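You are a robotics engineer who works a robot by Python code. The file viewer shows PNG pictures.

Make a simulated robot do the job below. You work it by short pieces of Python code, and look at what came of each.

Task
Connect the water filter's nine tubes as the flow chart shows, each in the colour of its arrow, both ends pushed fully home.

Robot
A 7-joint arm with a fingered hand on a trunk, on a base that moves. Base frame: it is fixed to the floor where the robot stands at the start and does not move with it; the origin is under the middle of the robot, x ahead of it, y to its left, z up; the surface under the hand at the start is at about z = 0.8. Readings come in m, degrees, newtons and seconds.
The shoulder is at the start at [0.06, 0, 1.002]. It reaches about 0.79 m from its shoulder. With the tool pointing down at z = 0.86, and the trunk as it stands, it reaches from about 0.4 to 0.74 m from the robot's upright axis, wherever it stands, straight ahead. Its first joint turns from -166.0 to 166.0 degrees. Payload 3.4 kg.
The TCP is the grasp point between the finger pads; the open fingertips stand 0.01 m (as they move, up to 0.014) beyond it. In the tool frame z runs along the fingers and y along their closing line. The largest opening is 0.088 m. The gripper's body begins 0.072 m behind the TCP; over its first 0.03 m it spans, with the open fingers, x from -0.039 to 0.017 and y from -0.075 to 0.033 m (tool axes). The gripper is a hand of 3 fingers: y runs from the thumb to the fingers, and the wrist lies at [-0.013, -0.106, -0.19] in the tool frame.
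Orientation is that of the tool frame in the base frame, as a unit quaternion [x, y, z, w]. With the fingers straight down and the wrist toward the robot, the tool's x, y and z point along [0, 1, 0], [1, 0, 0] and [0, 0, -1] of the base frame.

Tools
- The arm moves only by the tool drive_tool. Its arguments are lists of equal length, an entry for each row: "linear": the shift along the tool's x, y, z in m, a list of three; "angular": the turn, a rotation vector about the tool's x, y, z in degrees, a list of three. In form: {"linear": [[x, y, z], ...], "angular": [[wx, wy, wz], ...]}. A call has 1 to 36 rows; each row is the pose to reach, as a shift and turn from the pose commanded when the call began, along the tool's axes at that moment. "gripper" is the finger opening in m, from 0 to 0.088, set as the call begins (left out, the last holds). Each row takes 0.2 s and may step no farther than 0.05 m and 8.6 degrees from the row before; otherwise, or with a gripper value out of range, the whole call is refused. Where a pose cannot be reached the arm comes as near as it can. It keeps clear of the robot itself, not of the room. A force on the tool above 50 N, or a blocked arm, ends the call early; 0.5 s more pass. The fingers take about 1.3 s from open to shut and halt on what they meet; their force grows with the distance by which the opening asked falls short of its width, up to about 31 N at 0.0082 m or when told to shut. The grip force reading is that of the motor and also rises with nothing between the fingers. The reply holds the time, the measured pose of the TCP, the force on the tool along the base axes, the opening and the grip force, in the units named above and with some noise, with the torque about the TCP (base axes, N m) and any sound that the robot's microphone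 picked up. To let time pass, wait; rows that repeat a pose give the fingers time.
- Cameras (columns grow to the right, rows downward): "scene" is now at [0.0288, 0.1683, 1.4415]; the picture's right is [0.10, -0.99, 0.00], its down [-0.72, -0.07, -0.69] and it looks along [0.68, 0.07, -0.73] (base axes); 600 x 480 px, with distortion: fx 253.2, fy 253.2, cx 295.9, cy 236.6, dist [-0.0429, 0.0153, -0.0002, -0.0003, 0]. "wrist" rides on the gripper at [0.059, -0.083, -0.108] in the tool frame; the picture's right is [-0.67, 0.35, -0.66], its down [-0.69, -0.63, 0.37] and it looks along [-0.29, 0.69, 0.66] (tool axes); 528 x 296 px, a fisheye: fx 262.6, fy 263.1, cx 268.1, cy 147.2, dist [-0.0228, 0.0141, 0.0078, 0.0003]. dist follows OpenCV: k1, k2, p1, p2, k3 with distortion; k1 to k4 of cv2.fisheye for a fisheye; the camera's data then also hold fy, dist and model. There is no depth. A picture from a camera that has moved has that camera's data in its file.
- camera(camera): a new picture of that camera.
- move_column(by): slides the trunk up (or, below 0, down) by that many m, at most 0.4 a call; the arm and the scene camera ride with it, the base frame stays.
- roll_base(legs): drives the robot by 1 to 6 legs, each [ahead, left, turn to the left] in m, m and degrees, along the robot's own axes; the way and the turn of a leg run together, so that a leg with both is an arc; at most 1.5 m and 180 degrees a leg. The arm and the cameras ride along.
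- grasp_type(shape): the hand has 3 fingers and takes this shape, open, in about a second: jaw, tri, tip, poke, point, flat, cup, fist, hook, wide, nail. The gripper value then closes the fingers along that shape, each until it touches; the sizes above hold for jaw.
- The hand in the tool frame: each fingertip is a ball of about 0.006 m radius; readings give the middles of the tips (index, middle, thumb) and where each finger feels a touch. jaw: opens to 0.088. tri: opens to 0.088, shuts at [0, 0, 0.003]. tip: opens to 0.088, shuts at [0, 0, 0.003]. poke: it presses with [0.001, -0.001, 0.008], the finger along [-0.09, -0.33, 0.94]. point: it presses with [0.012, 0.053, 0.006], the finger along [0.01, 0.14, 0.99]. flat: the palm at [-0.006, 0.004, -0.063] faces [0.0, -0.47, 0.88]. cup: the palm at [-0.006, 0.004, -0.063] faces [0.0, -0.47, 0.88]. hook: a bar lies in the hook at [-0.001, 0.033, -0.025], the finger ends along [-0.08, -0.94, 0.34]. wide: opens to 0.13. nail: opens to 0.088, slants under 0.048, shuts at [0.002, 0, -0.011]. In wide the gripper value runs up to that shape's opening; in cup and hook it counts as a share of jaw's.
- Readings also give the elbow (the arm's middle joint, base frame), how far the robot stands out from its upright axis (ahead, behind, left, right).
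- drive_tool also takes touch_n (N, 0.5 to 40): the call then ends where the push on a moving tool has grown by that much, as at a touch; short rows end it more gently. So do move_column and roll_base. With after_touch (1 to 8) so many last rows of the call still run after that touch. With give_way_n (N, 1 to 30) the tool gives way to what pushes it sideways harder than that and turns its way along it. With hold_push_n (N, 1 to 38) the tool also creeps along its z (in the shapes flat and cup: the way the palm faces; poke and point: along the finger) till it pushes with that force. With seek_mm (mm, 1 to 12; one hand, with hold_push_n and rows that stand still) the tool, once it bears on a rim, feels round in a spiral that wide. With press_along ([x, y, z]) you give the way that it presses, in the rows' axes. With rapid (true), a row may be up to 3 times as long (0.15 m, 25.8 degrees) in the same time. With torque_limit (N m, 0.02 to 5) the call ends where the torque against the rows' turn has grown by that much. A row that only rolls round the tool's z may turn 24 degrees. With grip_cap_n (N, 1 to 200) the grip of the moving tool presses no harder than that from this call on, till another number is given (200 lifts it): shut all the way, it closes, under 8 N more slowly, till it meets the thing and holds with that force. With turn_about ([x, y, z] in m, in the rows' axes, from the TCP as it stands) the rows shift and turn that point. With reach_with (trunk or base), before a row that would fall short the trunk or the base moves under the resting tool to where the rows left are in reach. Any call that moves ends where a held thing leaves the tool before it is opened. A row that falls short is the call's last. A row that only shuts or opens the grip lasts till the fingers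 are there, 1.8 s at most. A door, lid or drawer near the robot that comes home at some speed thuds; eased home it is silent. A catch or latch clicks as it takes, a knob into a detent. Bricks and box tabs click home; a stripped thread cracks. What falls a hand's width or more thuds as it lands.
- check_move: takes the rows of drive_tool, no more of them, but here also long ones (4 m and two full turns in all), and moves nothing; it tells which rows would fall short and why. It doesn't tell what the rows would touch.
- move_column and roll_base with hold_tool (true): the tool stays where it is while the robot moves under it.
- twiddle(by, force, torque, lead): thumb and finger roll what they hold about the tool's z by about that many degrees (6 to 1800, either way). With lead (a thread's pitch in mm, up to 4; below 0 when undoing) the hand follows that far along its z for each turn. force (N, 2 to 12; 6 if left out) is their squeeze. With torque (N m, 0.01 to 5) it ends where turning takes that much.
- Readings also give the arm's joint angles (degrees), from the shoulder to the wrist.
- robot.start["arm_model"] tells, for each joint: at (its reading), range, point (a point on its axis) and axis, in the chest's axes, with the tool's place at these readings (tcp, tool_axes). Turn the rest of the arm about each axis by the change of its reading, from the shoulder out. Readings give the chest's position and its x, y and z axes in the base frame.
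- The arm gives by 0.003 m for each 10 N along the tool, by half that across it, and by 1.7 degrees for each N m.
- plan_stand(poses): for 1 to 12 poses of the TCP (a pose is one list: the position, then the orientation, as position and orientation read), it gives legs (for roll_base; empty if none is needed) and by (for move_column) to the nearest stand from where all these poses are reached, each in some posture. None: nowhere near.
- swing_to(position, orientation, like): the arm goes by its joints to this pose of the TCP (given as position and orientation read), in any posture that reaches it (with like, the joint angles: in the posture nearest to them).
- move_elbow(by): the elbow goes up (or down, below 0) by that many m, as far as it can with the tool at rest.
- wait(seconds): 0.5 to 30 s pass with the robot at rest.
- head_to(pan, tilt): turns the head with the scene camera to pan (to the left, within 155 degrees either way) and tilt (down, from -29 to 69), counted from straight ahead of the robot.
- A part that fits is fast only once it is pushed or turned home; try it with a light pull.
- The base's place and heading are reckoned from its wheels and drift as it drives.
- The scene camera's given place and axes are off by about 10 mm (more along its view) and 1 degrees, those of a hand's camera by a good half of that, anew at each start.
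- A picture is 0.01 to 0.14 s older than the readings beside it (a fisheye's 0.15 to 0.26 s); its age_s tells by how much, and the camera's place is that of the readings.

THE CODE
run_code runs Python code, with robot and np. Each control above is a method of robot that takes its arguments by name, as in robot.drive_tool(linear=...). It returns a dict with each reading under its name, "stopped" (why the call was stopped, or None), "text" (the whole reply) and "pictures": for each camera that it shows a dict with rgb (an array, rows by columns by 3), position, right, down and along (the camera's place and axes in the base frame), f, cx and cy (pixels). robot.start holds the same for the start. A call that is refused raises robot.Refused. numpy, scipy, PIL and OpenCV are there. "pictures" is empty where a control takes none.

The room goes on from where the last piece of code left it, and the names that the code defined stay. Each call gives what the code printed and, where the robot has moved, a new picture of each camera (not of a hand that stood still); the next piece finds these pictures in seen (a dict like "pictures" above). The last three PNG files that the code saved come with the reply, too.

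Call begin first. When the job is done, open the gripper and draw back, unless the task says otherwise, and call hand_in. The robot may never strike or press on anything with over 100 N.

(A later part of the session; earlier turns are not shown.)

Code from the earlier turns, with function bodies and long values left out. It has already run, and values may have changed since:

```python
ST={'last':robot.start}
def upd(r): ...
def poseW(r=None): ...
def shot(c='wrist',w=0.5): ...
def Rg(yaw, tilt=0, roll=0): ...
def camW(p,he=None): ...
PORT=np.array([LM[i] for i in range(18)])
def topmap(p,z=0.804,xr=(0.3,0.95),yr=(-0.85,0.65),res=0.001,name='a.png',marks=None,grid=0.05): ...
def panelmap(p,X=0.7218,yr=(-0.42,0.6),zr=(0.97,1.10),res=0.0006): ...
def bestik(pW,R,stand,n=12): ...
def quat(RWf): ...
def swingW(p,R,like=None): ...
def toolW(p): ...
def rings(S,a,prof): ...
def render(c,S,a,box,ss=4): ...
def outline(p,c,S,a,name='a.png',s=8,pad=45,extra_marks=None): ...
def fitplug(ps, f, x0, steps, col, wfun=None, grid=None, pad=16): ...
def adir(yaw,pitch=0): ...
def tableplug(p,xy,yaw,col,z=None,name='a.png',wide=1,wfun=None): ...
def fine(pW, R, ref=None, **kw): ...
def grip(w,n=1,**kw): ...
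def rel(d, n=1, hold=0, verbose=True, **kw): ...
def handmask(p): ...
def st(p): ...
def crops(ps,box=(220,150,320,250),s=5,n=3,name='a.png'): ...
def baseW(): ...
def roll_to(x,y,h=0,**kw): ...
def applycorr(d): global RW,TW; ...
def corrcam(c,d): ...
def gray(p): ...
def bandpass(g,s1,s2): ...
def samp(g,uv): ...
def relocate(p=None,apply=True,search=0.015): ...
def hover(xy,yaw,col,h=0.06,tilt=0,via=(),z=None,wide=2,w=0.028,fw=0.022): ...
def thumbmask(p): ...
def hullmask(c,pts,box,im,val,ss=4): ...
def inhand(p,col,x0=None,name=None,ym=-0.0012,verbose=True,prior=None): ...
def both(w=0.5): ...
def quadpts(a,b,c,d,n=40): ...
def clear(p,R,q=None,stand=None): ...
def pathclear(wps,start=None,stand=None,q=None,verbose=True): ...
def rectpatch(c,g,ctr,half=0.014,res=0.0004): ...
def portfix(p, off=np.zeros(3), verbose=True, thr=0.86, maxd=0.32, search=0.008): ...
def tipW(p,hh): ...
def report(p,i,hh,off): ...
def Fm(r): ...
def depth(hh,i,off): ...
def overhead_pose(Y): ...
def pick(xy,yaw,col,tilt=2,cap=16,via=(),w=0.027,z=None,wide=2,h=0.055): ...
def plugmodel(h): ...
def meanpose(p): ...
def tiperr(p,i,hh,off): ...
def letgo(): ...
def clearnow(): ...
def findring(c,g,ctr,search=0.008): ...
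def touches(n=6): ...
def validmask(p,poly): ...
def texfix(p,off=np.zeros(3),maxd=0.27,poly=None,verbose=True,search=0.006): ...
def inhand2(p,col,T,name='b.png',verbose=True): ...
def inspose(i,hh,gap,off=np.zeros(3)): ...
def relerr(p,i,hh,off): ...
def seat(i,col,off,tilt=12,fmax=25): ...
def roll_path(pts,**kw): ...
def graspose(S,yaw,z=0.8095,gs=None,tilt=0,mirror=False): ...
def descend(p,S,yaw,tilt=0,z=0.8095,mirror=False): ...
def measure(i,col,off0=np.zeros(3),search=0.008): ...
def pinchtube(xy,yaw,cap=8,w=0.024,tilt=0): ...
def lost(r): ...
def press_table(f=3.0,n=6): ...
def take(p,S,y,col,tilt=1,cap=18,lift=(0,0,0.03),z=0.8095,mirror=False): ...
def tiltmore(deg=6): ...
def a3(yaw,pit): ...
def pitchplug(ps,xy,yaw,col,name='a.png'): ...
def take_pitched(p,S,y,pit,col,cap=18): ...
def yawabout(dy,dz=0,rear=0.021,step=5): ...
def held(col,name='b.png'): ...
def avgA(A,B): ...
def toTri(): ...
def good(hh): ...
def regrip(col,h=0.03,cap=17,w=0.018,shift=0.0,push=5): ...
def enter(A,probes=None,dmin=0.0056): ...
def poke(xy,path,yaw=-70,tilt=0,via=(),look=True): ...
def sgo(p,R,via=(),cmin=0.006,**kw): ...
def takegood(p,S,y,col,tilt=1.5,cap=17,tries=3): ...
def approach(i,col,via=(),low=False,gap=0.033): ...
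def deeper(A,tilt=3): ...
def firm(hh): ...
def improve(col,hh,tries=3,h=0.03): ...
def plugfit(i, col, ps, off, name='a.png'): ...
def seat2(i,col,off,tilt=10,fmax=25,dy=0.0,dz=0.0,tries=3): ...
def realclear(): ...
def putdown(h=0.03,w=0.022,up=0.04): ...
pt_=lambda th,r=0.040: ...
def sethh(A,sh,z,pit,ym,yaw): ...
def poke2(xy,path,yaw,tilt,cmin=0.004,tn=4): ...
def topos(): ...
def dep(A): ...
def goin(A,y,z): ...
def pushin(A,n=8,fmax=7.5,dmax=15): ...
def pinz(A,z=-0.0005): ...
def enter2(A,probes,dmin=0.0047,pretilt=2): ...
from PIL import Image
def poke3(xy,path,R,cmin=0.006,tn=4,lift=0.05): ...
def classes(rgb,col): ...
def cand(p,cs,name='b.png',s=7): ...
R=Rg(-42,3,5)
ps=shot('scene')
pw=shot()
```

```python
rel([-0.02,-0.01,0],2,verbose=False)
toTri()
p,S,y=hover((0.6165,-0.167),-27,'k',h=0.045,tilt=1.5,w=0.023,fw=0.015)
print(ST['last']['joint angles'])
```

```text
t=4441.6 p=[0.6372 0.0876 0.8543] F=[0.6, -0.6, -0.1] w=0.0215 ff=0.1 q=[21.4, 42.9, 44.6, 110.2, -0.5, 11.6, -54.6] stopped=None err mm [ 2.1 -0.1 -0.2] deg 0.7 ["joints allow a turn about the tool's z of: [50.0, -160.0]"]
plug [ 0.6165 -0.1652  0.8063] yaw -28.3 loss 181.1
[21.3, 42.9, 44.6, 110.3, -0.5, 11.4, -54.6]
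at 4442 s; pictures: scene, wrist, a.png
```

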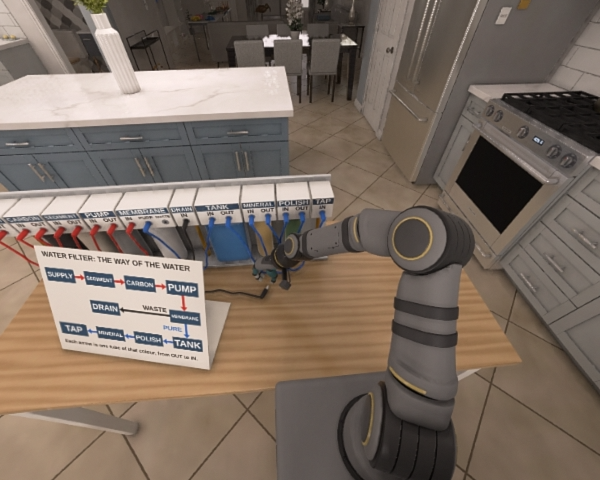

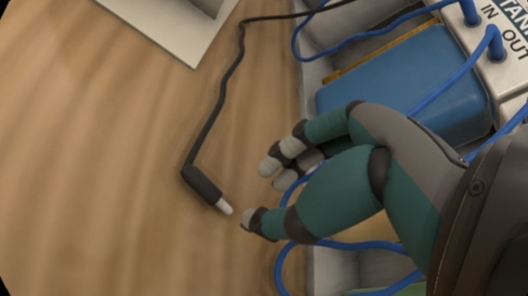

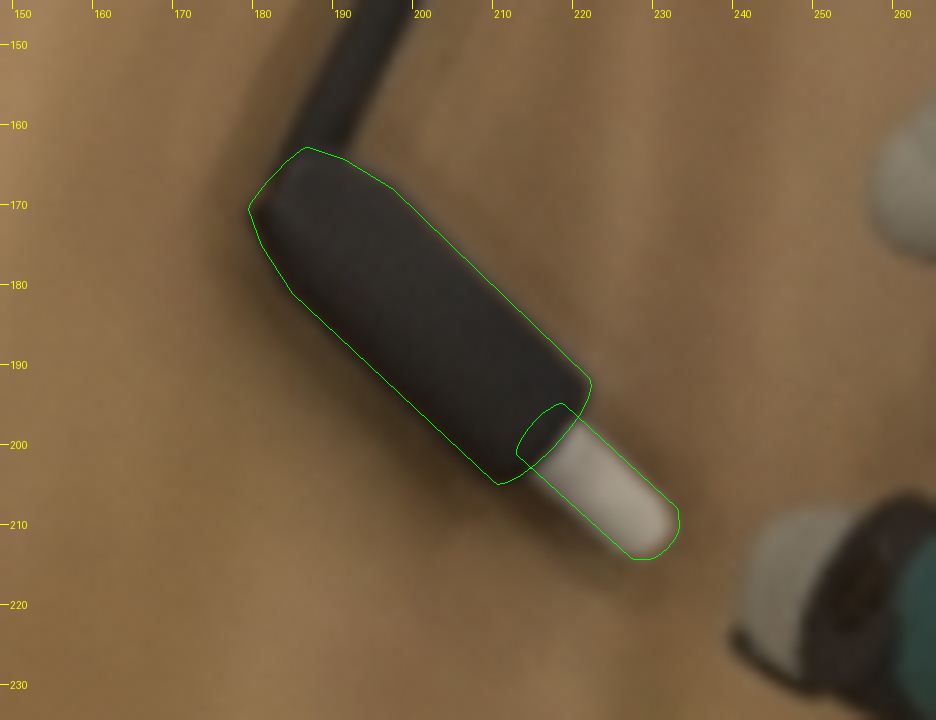

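```python
hh=take(p,S,y,'k',tilt=1.5,cap=17)
print(ST['last']['width'])
T,_=touches(4); print((T*1000).round(1)); p=shot()
cand(p,[(-12.3,3,1,-1,2),(-12.5,3,0.5,-1.3,0)],name='c.png')
```

```text
{'chart': (0.152, 'camera'), 'filter': (0.084, 'palm'), 'table': (0.015, 'thumb')}
  lateral err [ 0.9 -1.5] h 0.0141
t=4445.5 W=[ 0.6046 -0.1585  0.809 ] F=[ 0.7 -0.9  1.2] w=0.0250 ff=0.0 ['touch: [[0.0115, 0.0172, 0.0099], -, -]', "stopped in row 6: the force on the tool changed by as much as was asked; the commanded pose now lies on the row's line, as far along as the tool got"]
  on table z 0.8099 Fz 2.5 [[0.0113, 0.0182, 0.0105], None, [0.0031, -0.0213, 0.0102]]
  t=4451.6 w=0.0070 ff=17.6 ti
  in hand: shoulder -15.5 z 2.9 pitch 3.5 kink 53 | touch y -1.6 z 3.1 yaw 0.9 pitch 0.7 tip [-31.5  -2.1   4.2] loss 485
0.007
[[ 7.6  6.   3.6]
 [-8.6  5.   2.9]
 [-0.1 -7.8  3.2]]
at 4453 s; pictures: scene, wrist, b.png, c.png
```

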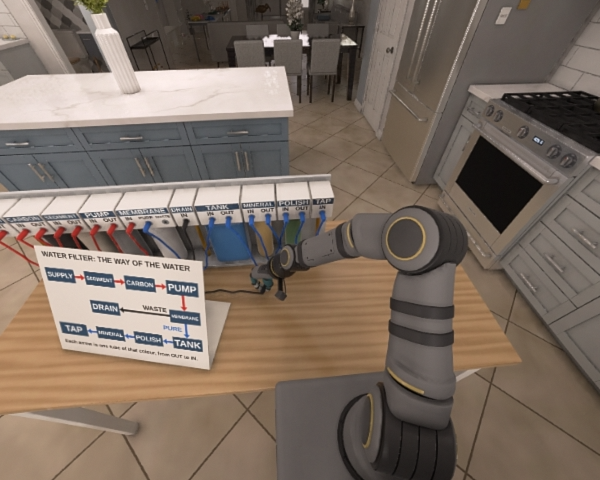

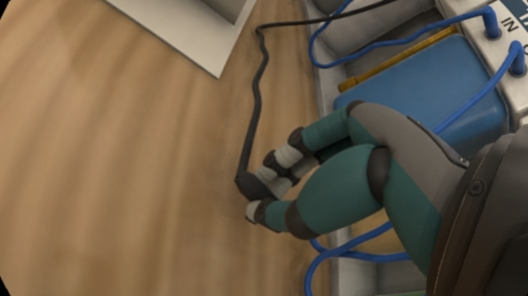

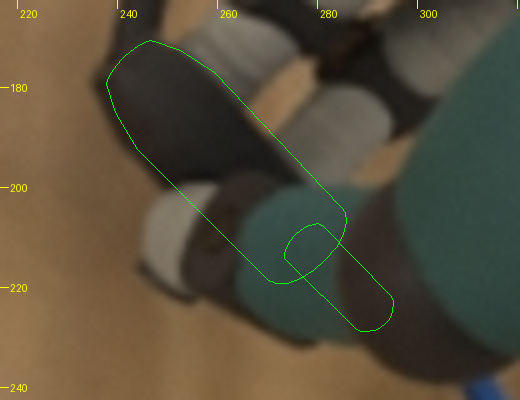

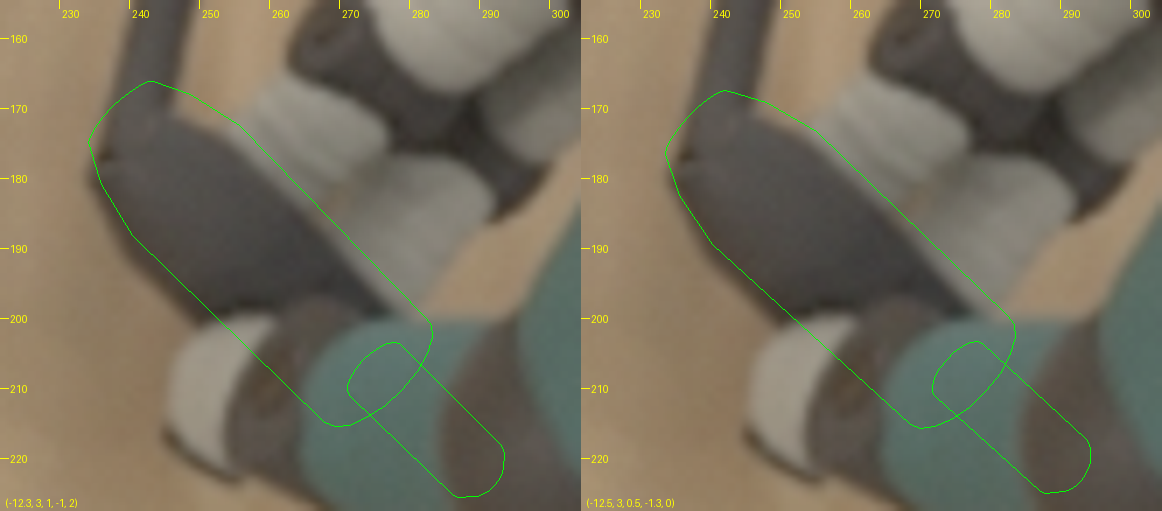

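```python
ws=[]
for k in range(5):
    r=upd(robot.wait(seconds=0.5)); ws.append(r['width'])
print(ws, r['fingertips'], r['touch'])
p=shot(); cand(p,[(-13.5,4,1,-1.6,1),(-13.5,4.5,3,-1.6,1),(-14,3.5,0,-2,0),(-13,4.2,-2,-1.6,1)],name='c.png')
```

```text
[0.0059, 0.0071, 0.0081, 0.0073, 0.0072] [[0.0086, 0.0101, 0.0024], [-0.0053, 0.0064, 0.0018], [0.0017, -0.0126, 0.0017]] [[0.0079, 0.0063, 0.0024], [-0.0065, 0.0051, 0.0013], [0.0024, -0.0076, 0.0016]]
at 4457 s; pictures: scene, wrist, c.png
```

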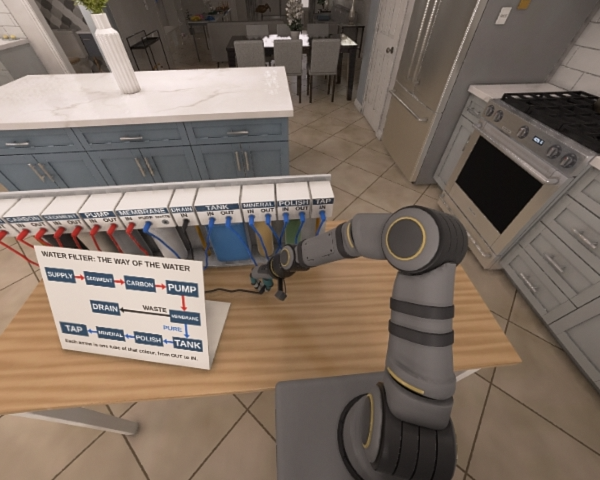

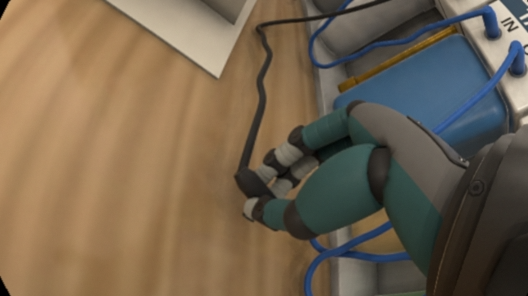

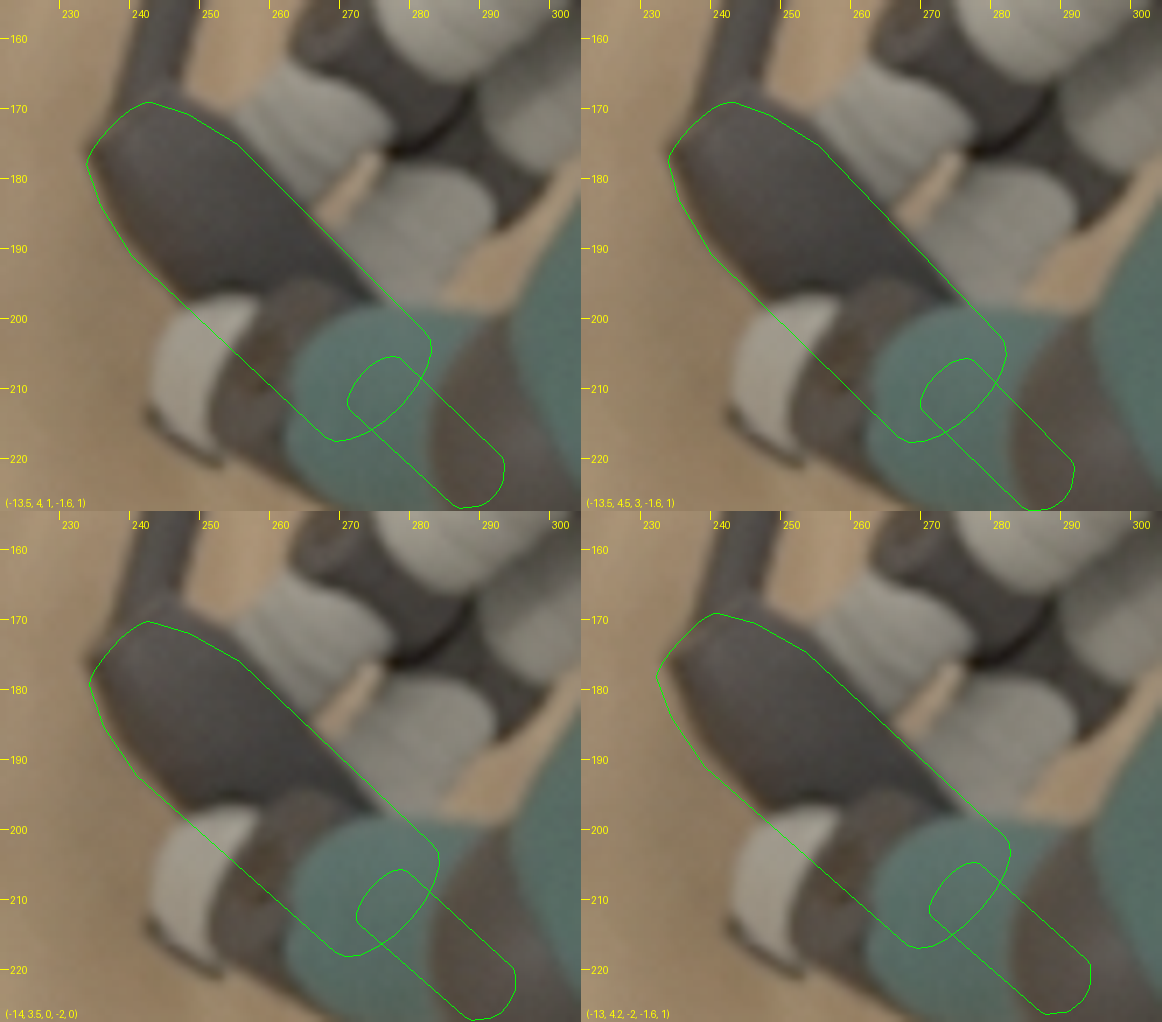

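```python
hh=regrip('k',h=0.03,cap=17,shift=-0.001)
ws=[]
for k in range(4):
    r=upd(robot.wait(seconds=0.5)); ws.append(r['width'])
print(ws, r['fingertips'], r['touch'])
p=shot(); cand(p,[(-12.3,3,1,-1,2),(-12.5,3,0.5,-1.3,0)],name='c.png')
```

```text
on table z 0.8100 Fz 2.8 [[0.0101, 0.0125, 0.0075], [-0.0059, 0.0101, 0.0091], [0.0018, -0.011, 0.0058]]
  closed w 0.0125 [[0.0054, 0.0118, 0.0029], [-0.0077, 0.0098, 0.0026], [-0.0005, -0.0097, 0.0006]]
  t=4471.1 w=0.0116 ff=17.2 ti
  in hand: shoulder -14.5 z 1.5 pitch -8.8 kink 69 | touch y 0.5 z 2.6 yaw 4.2 pitch -0.8 tip [-30.3  -1.7  -1.5] loss 500
[0.0115, 0.0115, 0.0116, 0.0117] [[0.0071, 0.0109, 0.0027], [-0.006, 0.0107, 0.003], [-0.0014, -0.0099, 0.0012]] [[0.0062, 0.0065, 0.0031], [-0.0068, 0.0085, 0.0029], [-0.001, -0.006, 0.0027]]
at 4474 s; pictures: scene, wrist, b.png, c.png
```

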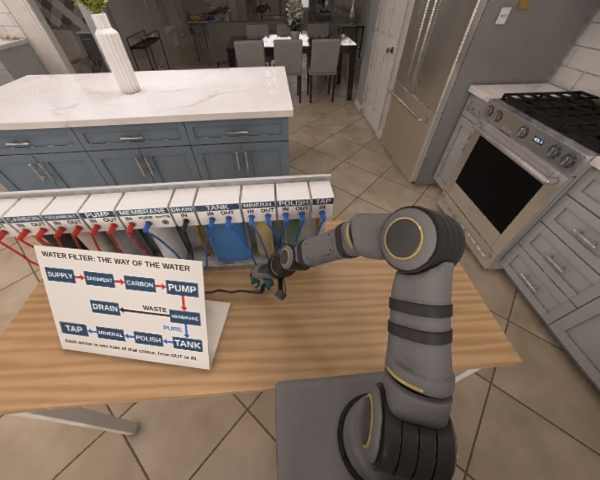

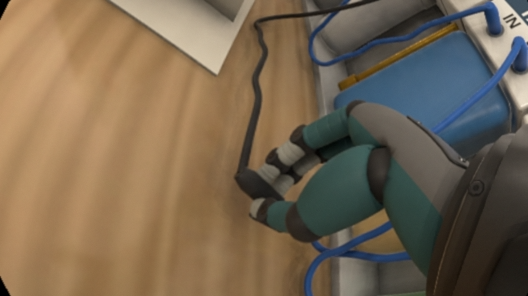

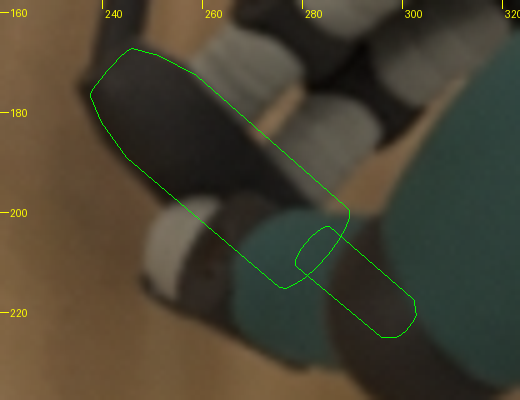

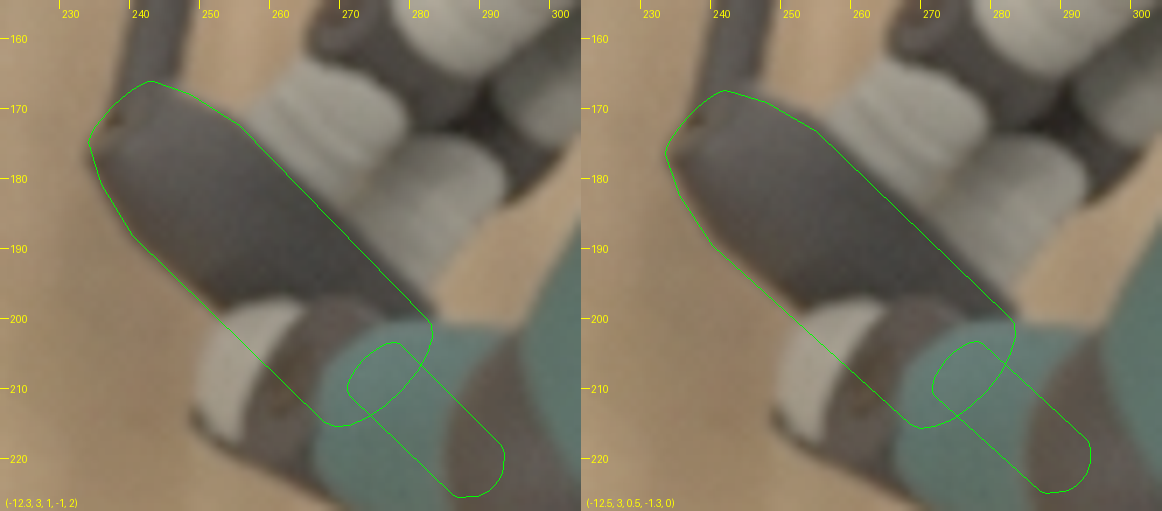

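```python
r=upd(robot.drive_tool(linear=[[0,0,0]]*4,angular=[[0,0,0]]*4,gripper=0.0,grip_cap_n=19))
ws=[]
for k in range(3):
    r=upd(robot.wait(seconds=0.5)); ws.append(r['width'])
print(ws, r['fingertips'], r['touch']); print(r['text'])
p=shot(); cand(p,[(-13,2.8,-1,0,0),(-13.5,2.8,-3,0.3,2)],name='c.png')
```

```text
[0.0123, 0.0123, 0.0123] [[0.0081, 0.0107, 0.0017], [-0.006, 0.0107, 0.003], [0.0001, -0.01, 0.001]] [[0.0078, 0.0066, 0.0019], [-0.0059, 0.0076, 0.0023], [0.0013, -0.0073, 0.0014]]
time: 4476.4
position: [0.6199, 0.0928, 0.8373]
orientation: [0.042, 0.999, -0.001, 0.015]
wrist_force: [0.3, 0.7, -0.2]
mean force: [0.11, 0.17, -0.21]
ft_torque: [0.02, 0.02, -0.02]
width: 0.0123
finger_force: 19.1
shape: tri
fingertips: [[0.0081, 0.0107, 0.0017], [-0.006, 0.0107, 0.003], [0.0001, -0.01, 0.001]]
touch: [[0.0078, 0.0066, 0.0019], [-0.0059, 0.0076, 0.0023], [0.0013, -0.0073, 0.0014]]
joint angles: [18.3, 43.6, 42.7, 113.0, -1.2, 6.4, -52.4]
elbow: [0.5374, -0.2247, 1.2438]
trunk travel left (down, up): [-0.546, 0.044]
robot x, y, heading: [0.2846, -0.2856, 23.4]
stands out: [0.486, 0.278, 0.268, 0.271]
chest position: [0.2876, -0.2896, 1.0716]
chest axes: [[0.9189, 0.3945, 0.0001], [-0.3945, 0.9189, -0.0007], [-0.0004, 0.0006, 1.0]]
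head pan, tilt: [-5.1, 48.0]
at 4477 s; pictures: scene, wrist, c.png
```

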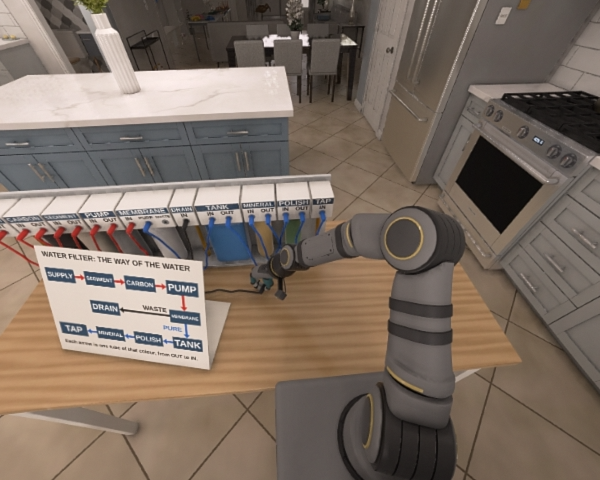

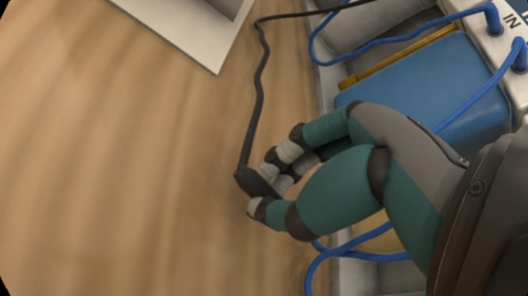

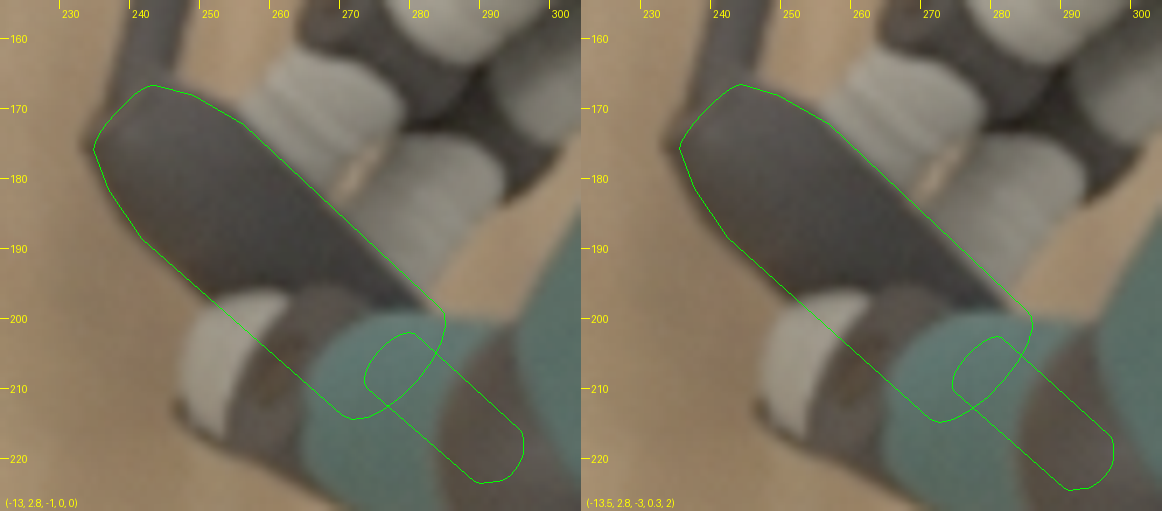

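```python
hh=regrip('k',h=0.03,cap=17,shift=-0.0005,w=0.021)
ws=[]
for k in range(4):
    r=upd(robot.wait(seconds=0.5)); ws.append(r['width'])
print(ws, r['fingertips'], r['touch'])
p=shot(); cand(p,[(-12.3,3,1,-1,2),(-12.5,3,0.5,-1.3,0)],name='c.png')
```

```text
on table z 0.8111 Fz 3.0 [[0.0108, 0.0167, 0.0106], None, None]
  closed w 0.0055 [[0.0078, 0.0098, 0.0039], [-0.0078, 0.0085, 0.002], [-0.0015, -0.0117, 0.0035]]
  t=4487.6 w=0.0050 ff=17.6 ti
  in hand: shoulder -13.6 z 3.1 pitch -7.3 kink 67 | touch y -1.4 z 3.5 yaw 2.8 pitch -7.0 tip [-29.4  -2.9  -0.1] loss 622
[0.005, 0.0051, 0.0051, 0.0051] [[0.0081, 0.01, 0.0047], [-0.0068, 0.0077, 0.0034], [0.0, -0.0118, 0.0028]] [[0.0086, 0.0057, 0.004], [-0.0075, 0.0049, 0.0033], [0.0001, -0.0087, 0.0033]]
at 4490 s; pictures: scene, wrist, b.png, c.png
```

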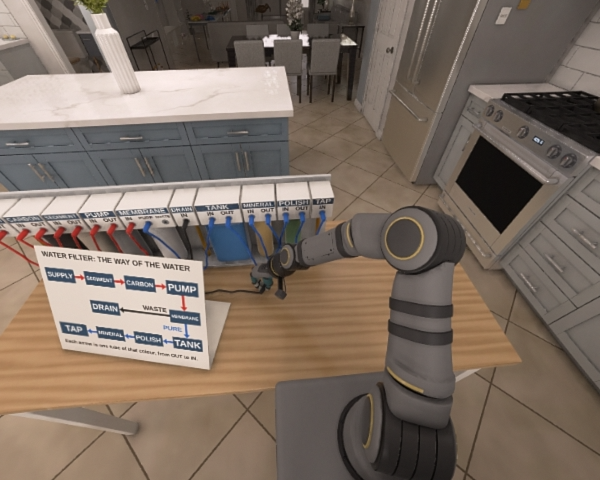

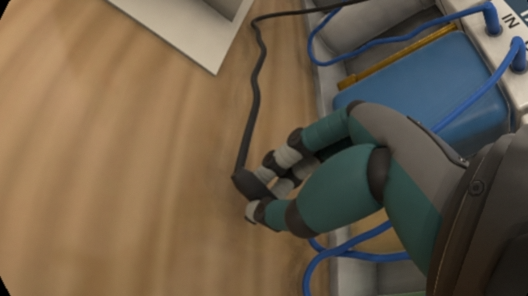

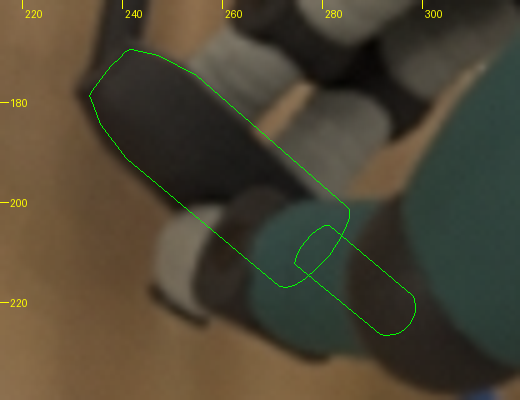

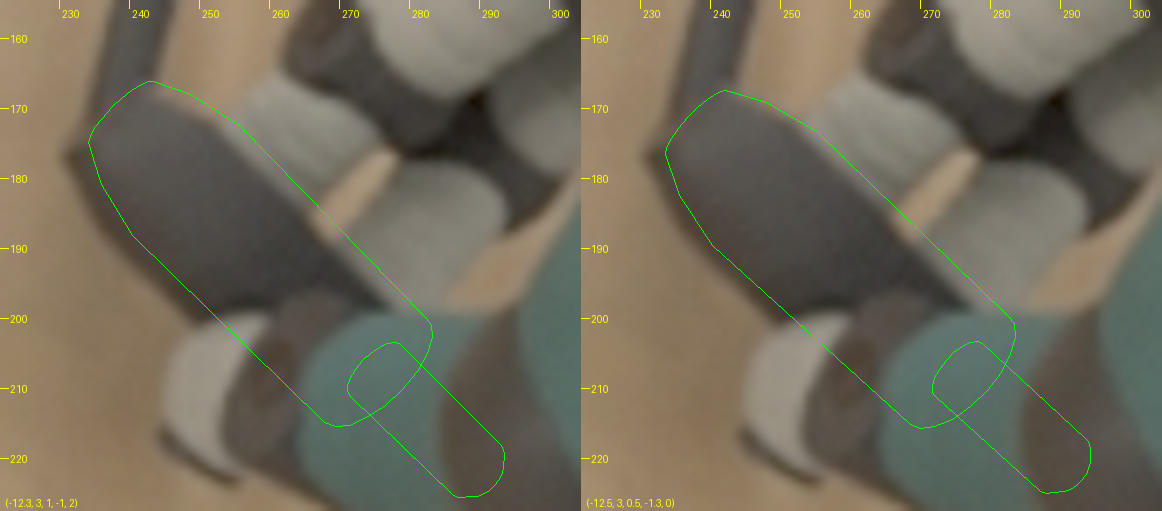

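```python
for k in range(3):
    hh=regrip('k',h=0.03,cap=17,shift=0.0,w=0.0185)
    ws=[upd(robot.wait(seconds=0.5))['width'] for _ in range(3)]; print(ws,ST['last']['touch'])
    if hh is None or 0.0076<np.mean(ws)<0.0108: break
p=shot(); cand(p,[(-12.3,3,1,-1,2),(-12.5,3,0.5,-1.3,0)],name='c.png')
```

```text
on table z 0.8105 Fz 3.3 [None, None, [0.0031, -0.0181, 0.0099]]
  closed w 0.0058 [[0.007, 0.0092, 0.0029], [-0.0069, 0.0083, 0.0034], [-0.0003, -0.0119, 0.0031]]
  t=4501.4 w=0.0053 ff=17.2 ti
  in hand: shoulder -14.0 z 1.2 pitch -9.3 kink 69 | touch y -1.4 z 3.3 yaw 3.7 pitch -11.4 tip [-29.7  -3.4  -2. ] loss 650
[0.0053, 0.0053, 0.0053] [[0.007, 0.0061, 0.0042], [-0.007, 0.0049, 0.0027], [-0.0009, -0.0079, 0.0027]]
  on table z 0.8095 Fz 3.3 [[0.0114, 0.0144, 0.0104], None, [0.0028, -0.0176, 0.0105]]
  closed w 0.0081 [[0.0072, 0.0106, 0.0027], [-0.0073, 0.0091, 0.0035], [-0.0004, -0.0108, 0.0021]]
  t=4514.5 w=0.0079 ff=16.6 ti
  in hand: shoulder -14.2 z 1.7 pitch 1.6 kink 55 | touch y -1.3 z 2.6 yaw -1.0 pitch 1.0 tip [-30.2  -0.8   2.6] loss 527
[0.0079, 0.0079, 0.0079] [[0.008, 0.0055, 0.0021], [-0.0085, 0.0062, 0.0033], [-0.0009, -0.0079, 0.0021]]
at 4517 s; pictures: scene, wrist, b.png, c.png
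```

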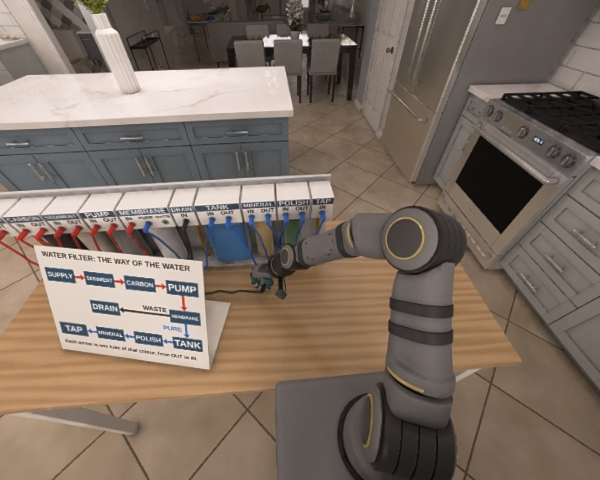

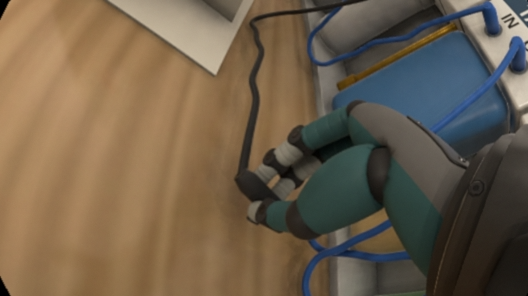

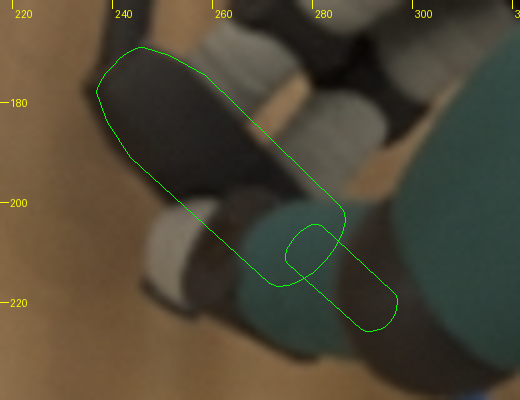

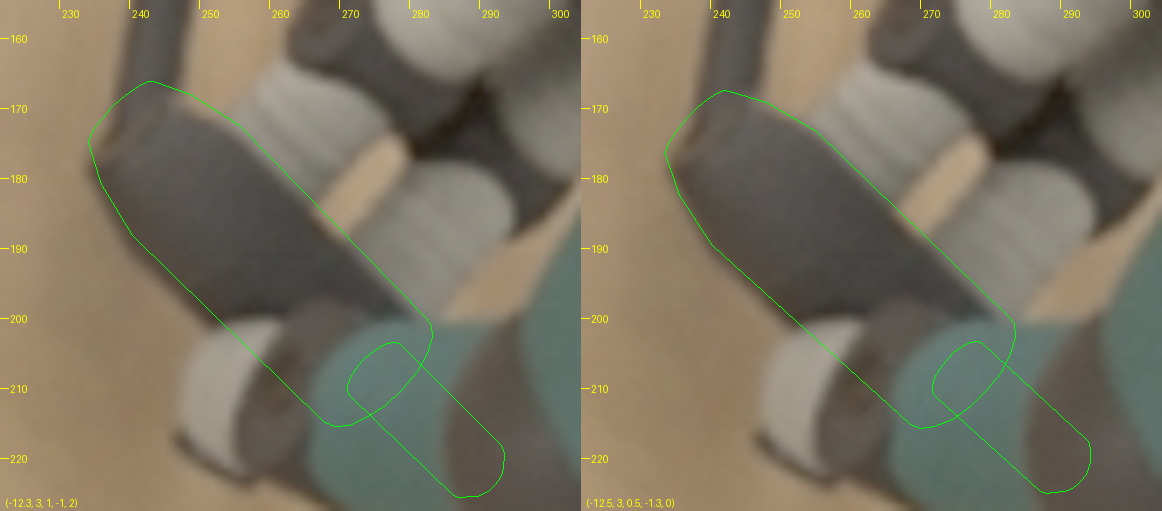

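```python
r=sgo(np.array([0.605,-0.155,0.96]),Rg(-28,1.5),step=0.012,hold=1,verbose=False); print(r['stopped'],r['width'])
r=sgo(np.array([0.635,-0.17,1.09]),Rg(0,1.5),step=0.012,hold=1,verbose=False); print(r['stopped'],r['width'],r['joint angles'])
p=shot(); cand(p,[(-13.5,3,0,-1.3,0)],name='c.png')
```

```text
None 0.0079
None 0.0078 [28.0, 35.8, 63.6, 76.9, 0.8, 66.5, -65.4]
at 4523 s; pictures: scene, wrist, c.png
```

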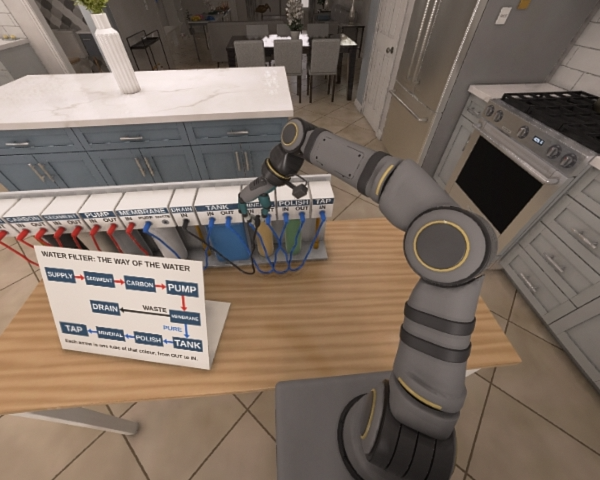

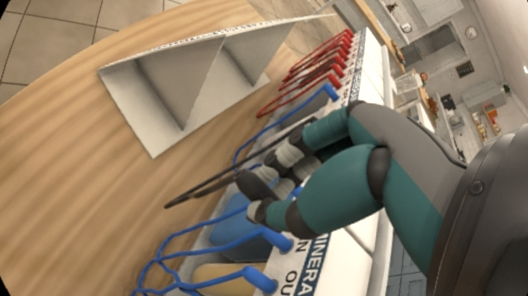

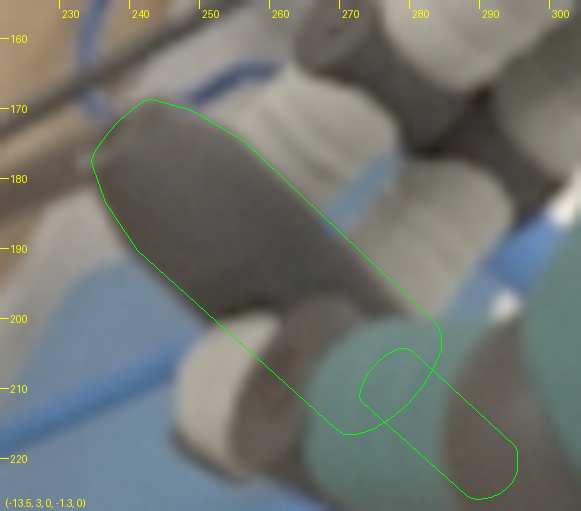

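```python
r=sgo(np.array([0.642,-0.175,1.09]),Rg(0,1.5),step=0.012,hold=1,verbose=False)
r=roll_to(0.15,-0.24,0,touch_n=8); pa=shot(); print(poseW()[0])
r=roll_to(0.15,-0.106,0,touch_n=8); relocate(); print(poseW()[0],baseW(),ST['last']['width'])
Image.fromarray(pa['rgb']).resize((1056,592),Image.LANCZOS).save('a.png')
p=shot(); cand(p,[(-13.5,3,0,-1.3,0)],name='c.png')
```

```text
base [ 0.1503 -0.235   0.073 ] stopped None ['touch: [[0.0062, 0.0057, 0.0032], [-0.0075, 0.0053, 0.0027], [-0.0023, -0.0093, 0.003]]'] w 0.0069
[ 0.6423 -0.0318  1.09  ]
base [ 0.1508 -0.1057 -0.0835] stopped None ['touch: [[0.0075, 0.005, 0.0028], [-0.0076, 0.0052, 0.0034], [-0.0007, -0.0083, 0.0034]]'] w 0.0067
relocate [-0.0005 -0.0026 -0.0404] scores [-0.43  0.33  0.89  0.96  0.97  0.39  0.36  0.94  0.92  0.91  0.93  0.95]
base [ 0.1503 -0.1091 -0.1239]
[0.6431 0.0937 1.0892] [ 0.1503 -0.1091 -0.1239] 0.0067
at 4533 s; pictures: scene, wrist, a.png, c.png
```

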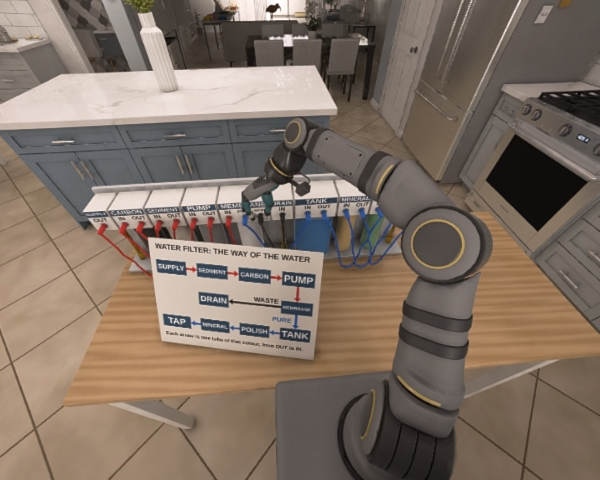

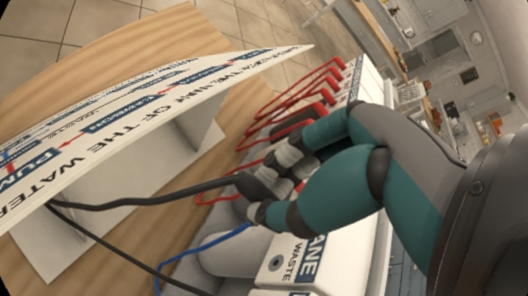

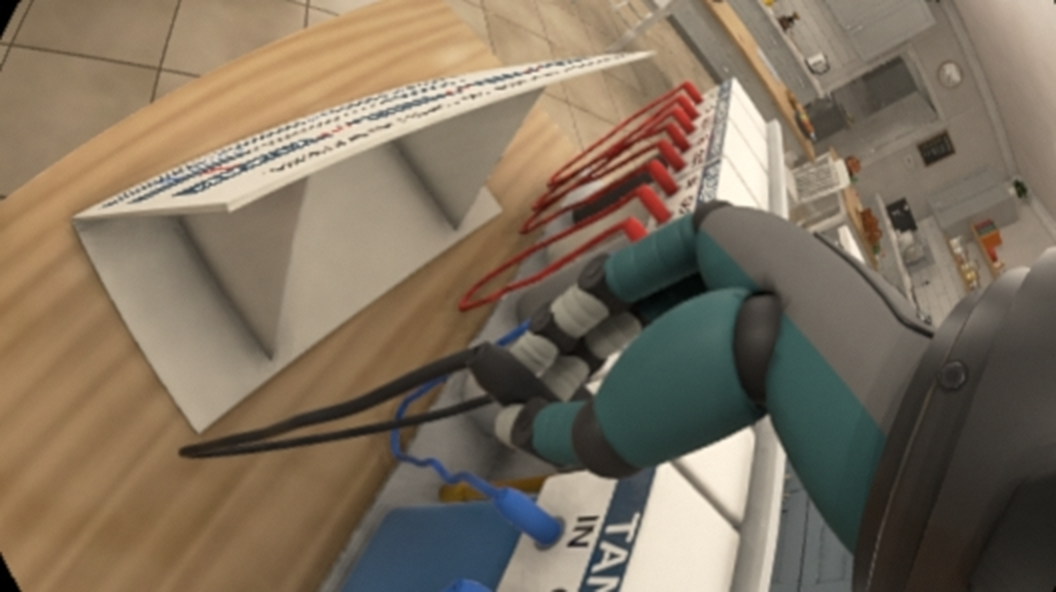

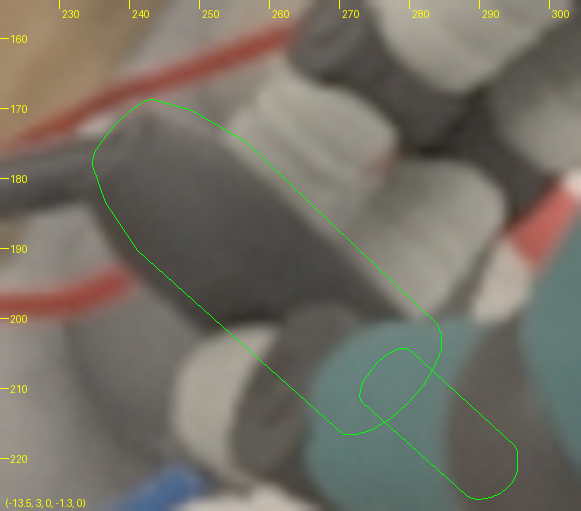

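```python
A=approach(9,'k',via=[(np.array([0.662,0.095,1.075]),Rg(0,1.5))],low=True)
print(A['off'],ST['last']['width'],ST['last']['joint angles'])
cand(A['p'],[(-13.5,3.8,0,-1.6,0),(-13.5,3.8,2,-1.6,1)],name='c.png')
```

```text
clear {'chart': (np.float64(0.064), 'camera', [0.66, 0.1, 1.03]), 'filter': (np.float64(0.043), 'palm', [0.66, 0.1, 1.03]), 'table': (np.float64(0.232), 'thumb', [0.66, 0.1, 1.03])} ik err 0.000 margin 47 [ 24.  45.  59.  76.  -3.  62. -68.]
  texfix mm [ 1.3 -0.5 -0.1] n 2190 rms 0.30
  ring mm [ 1.3 -0.  -0.1] 0.97
  in hand: shoulder -14.4 z 2.6 pitch -3.3 kink -96 | touch y -1.6 z 2.7 yaw 3.0 pitch -1.5 tip [-30.3  -3.1   1.1] loss 576
[ 0.0013 -0.     -0.0001] 0.0074 [24.0, 44.3, 58.6, 75.8, -2.7, 62.1, -68.4]
at 4539 s; pictures: scene, wrist, b.png, a.png, c.png
```

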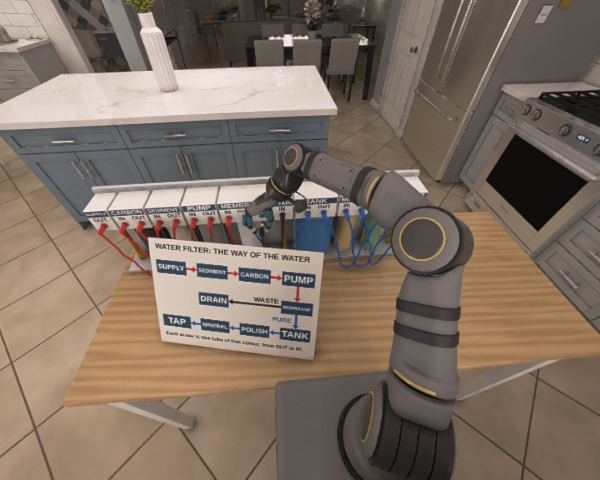

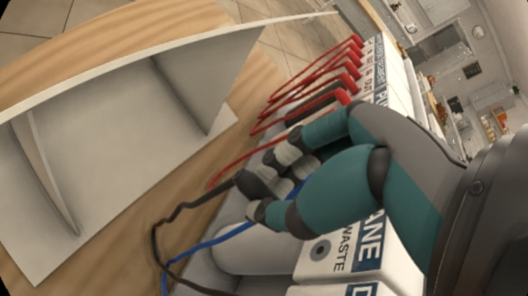

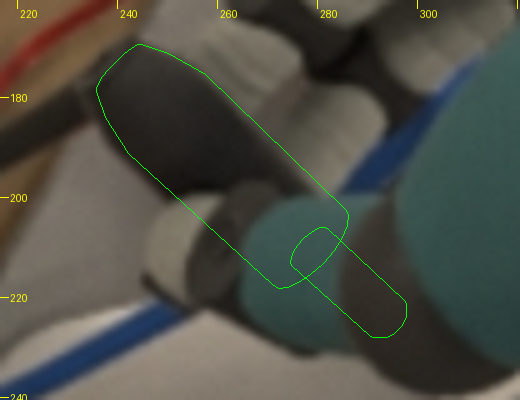

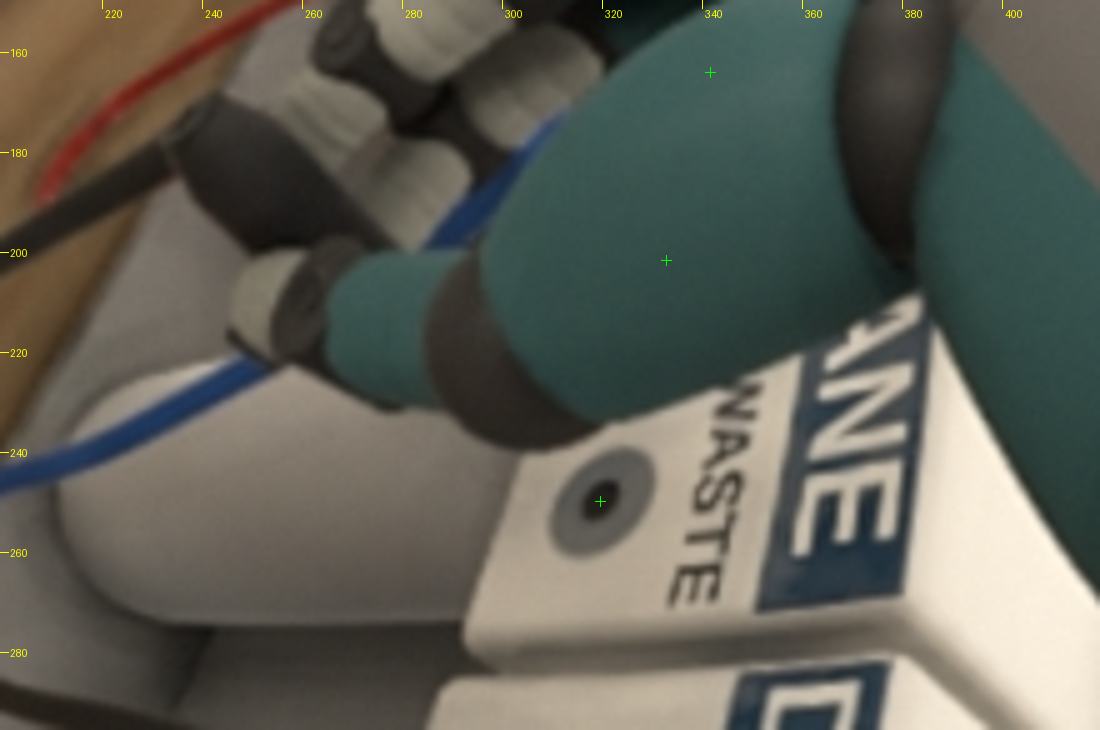

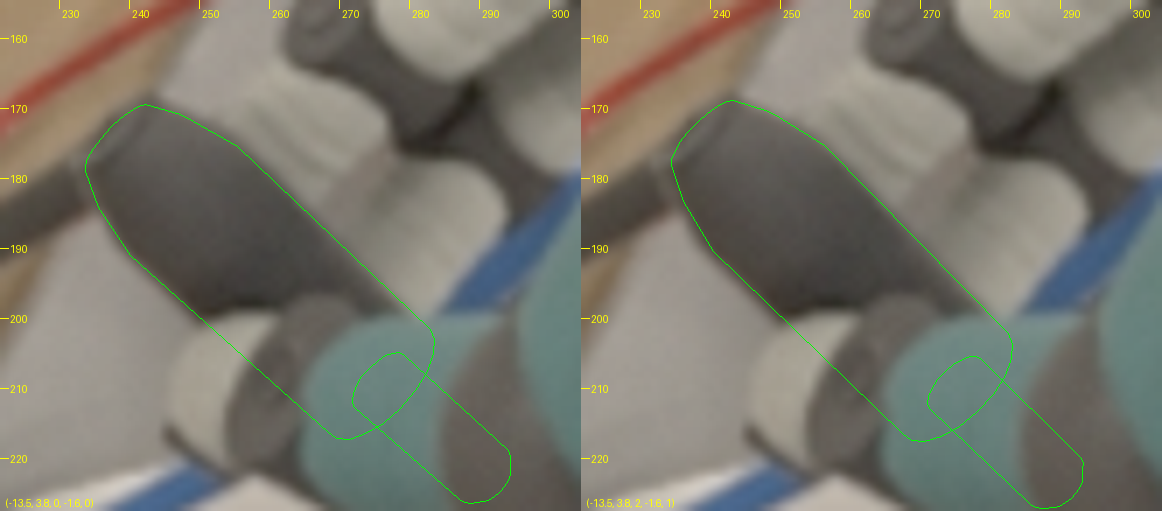

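```python
sethh(A,-13.3,3.1,-0.3,-1.6,2.0)
ok=enter2(A,[(0.6,-0.3),(1.6,-1.6),(0.3,1.4),(-1.0,-0.8),(2.4,0.6),(-0.3,-2.3)]); print(ok)
```

```text
[-29.2817  -2.6226   2.9467]
  probe (0.6, -0.3) [ 6.9  0.9 -0.2] [-0.9 -0.1 -0.2] 0.0075
  tilted F [ 0.2  0.2 -0. ] w 0.0074 [ 5.2 -0.7 -1. ]
   [ 5.5 -0.3 -1.2] [-1.7 -0.2  0.1] 0.0075
   [7.1 1.1 0.5] [-3.8  0.4  0.2] 0.0075
   [8.3 1.  1.7] [-4.9  0.5 -0.7] 0.0079
   [11.   0.8 -0.2] [-3.5  0.6  0.1] 0.008
   [11.8  1.9 -1.9] [-4.1  1.9 -0.1] 0.008
   [11.7  2.9 -0.7] [-6.2  0.6  0.3] 0.0081
   [12.6  2.2  0.9] [-8.2 -0.4 -0.2] 0.0075
  final [13.4  2.3  0.5]
True
at 4553 s; pictures: scene, wrist, b.png, c.png
```

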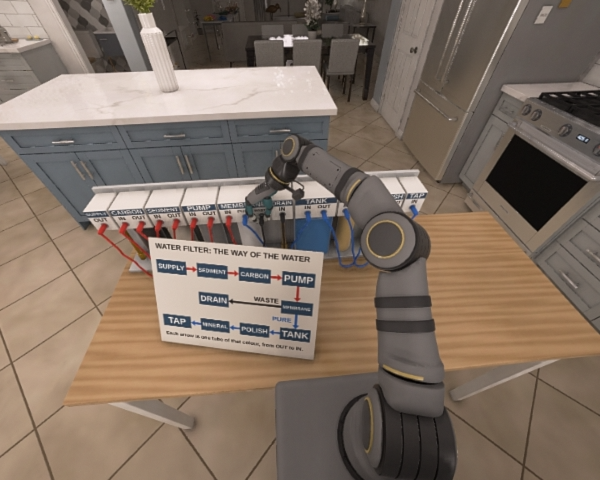

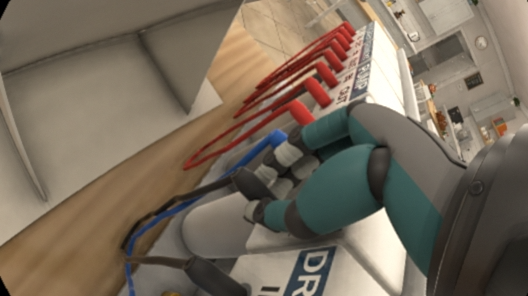

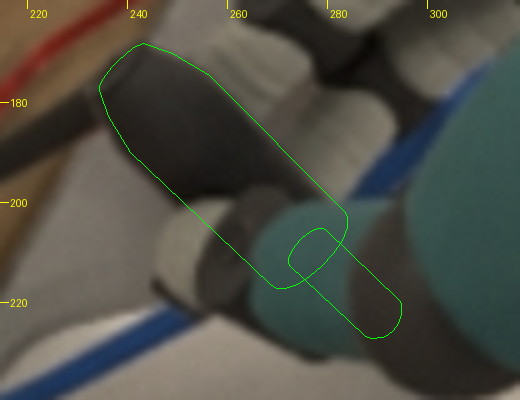

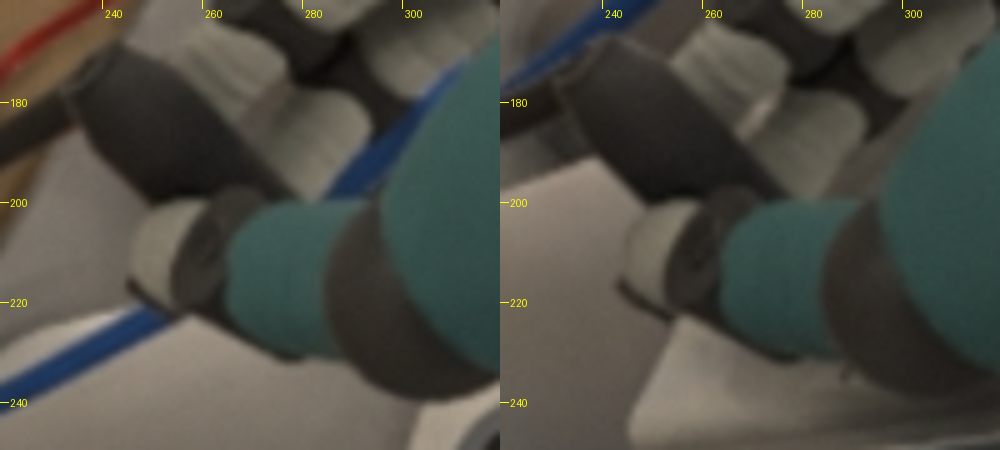

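```python
letgo()
p=shot(); c=camW(p)
outline(p,c,PORT[9]+A['off']-[0.006,0,0],np.array([1.,0,0]),name='a.png',s=8,pad=40); None
```

```text
at 4557 s; pictures: scene, wrist, a.png
```

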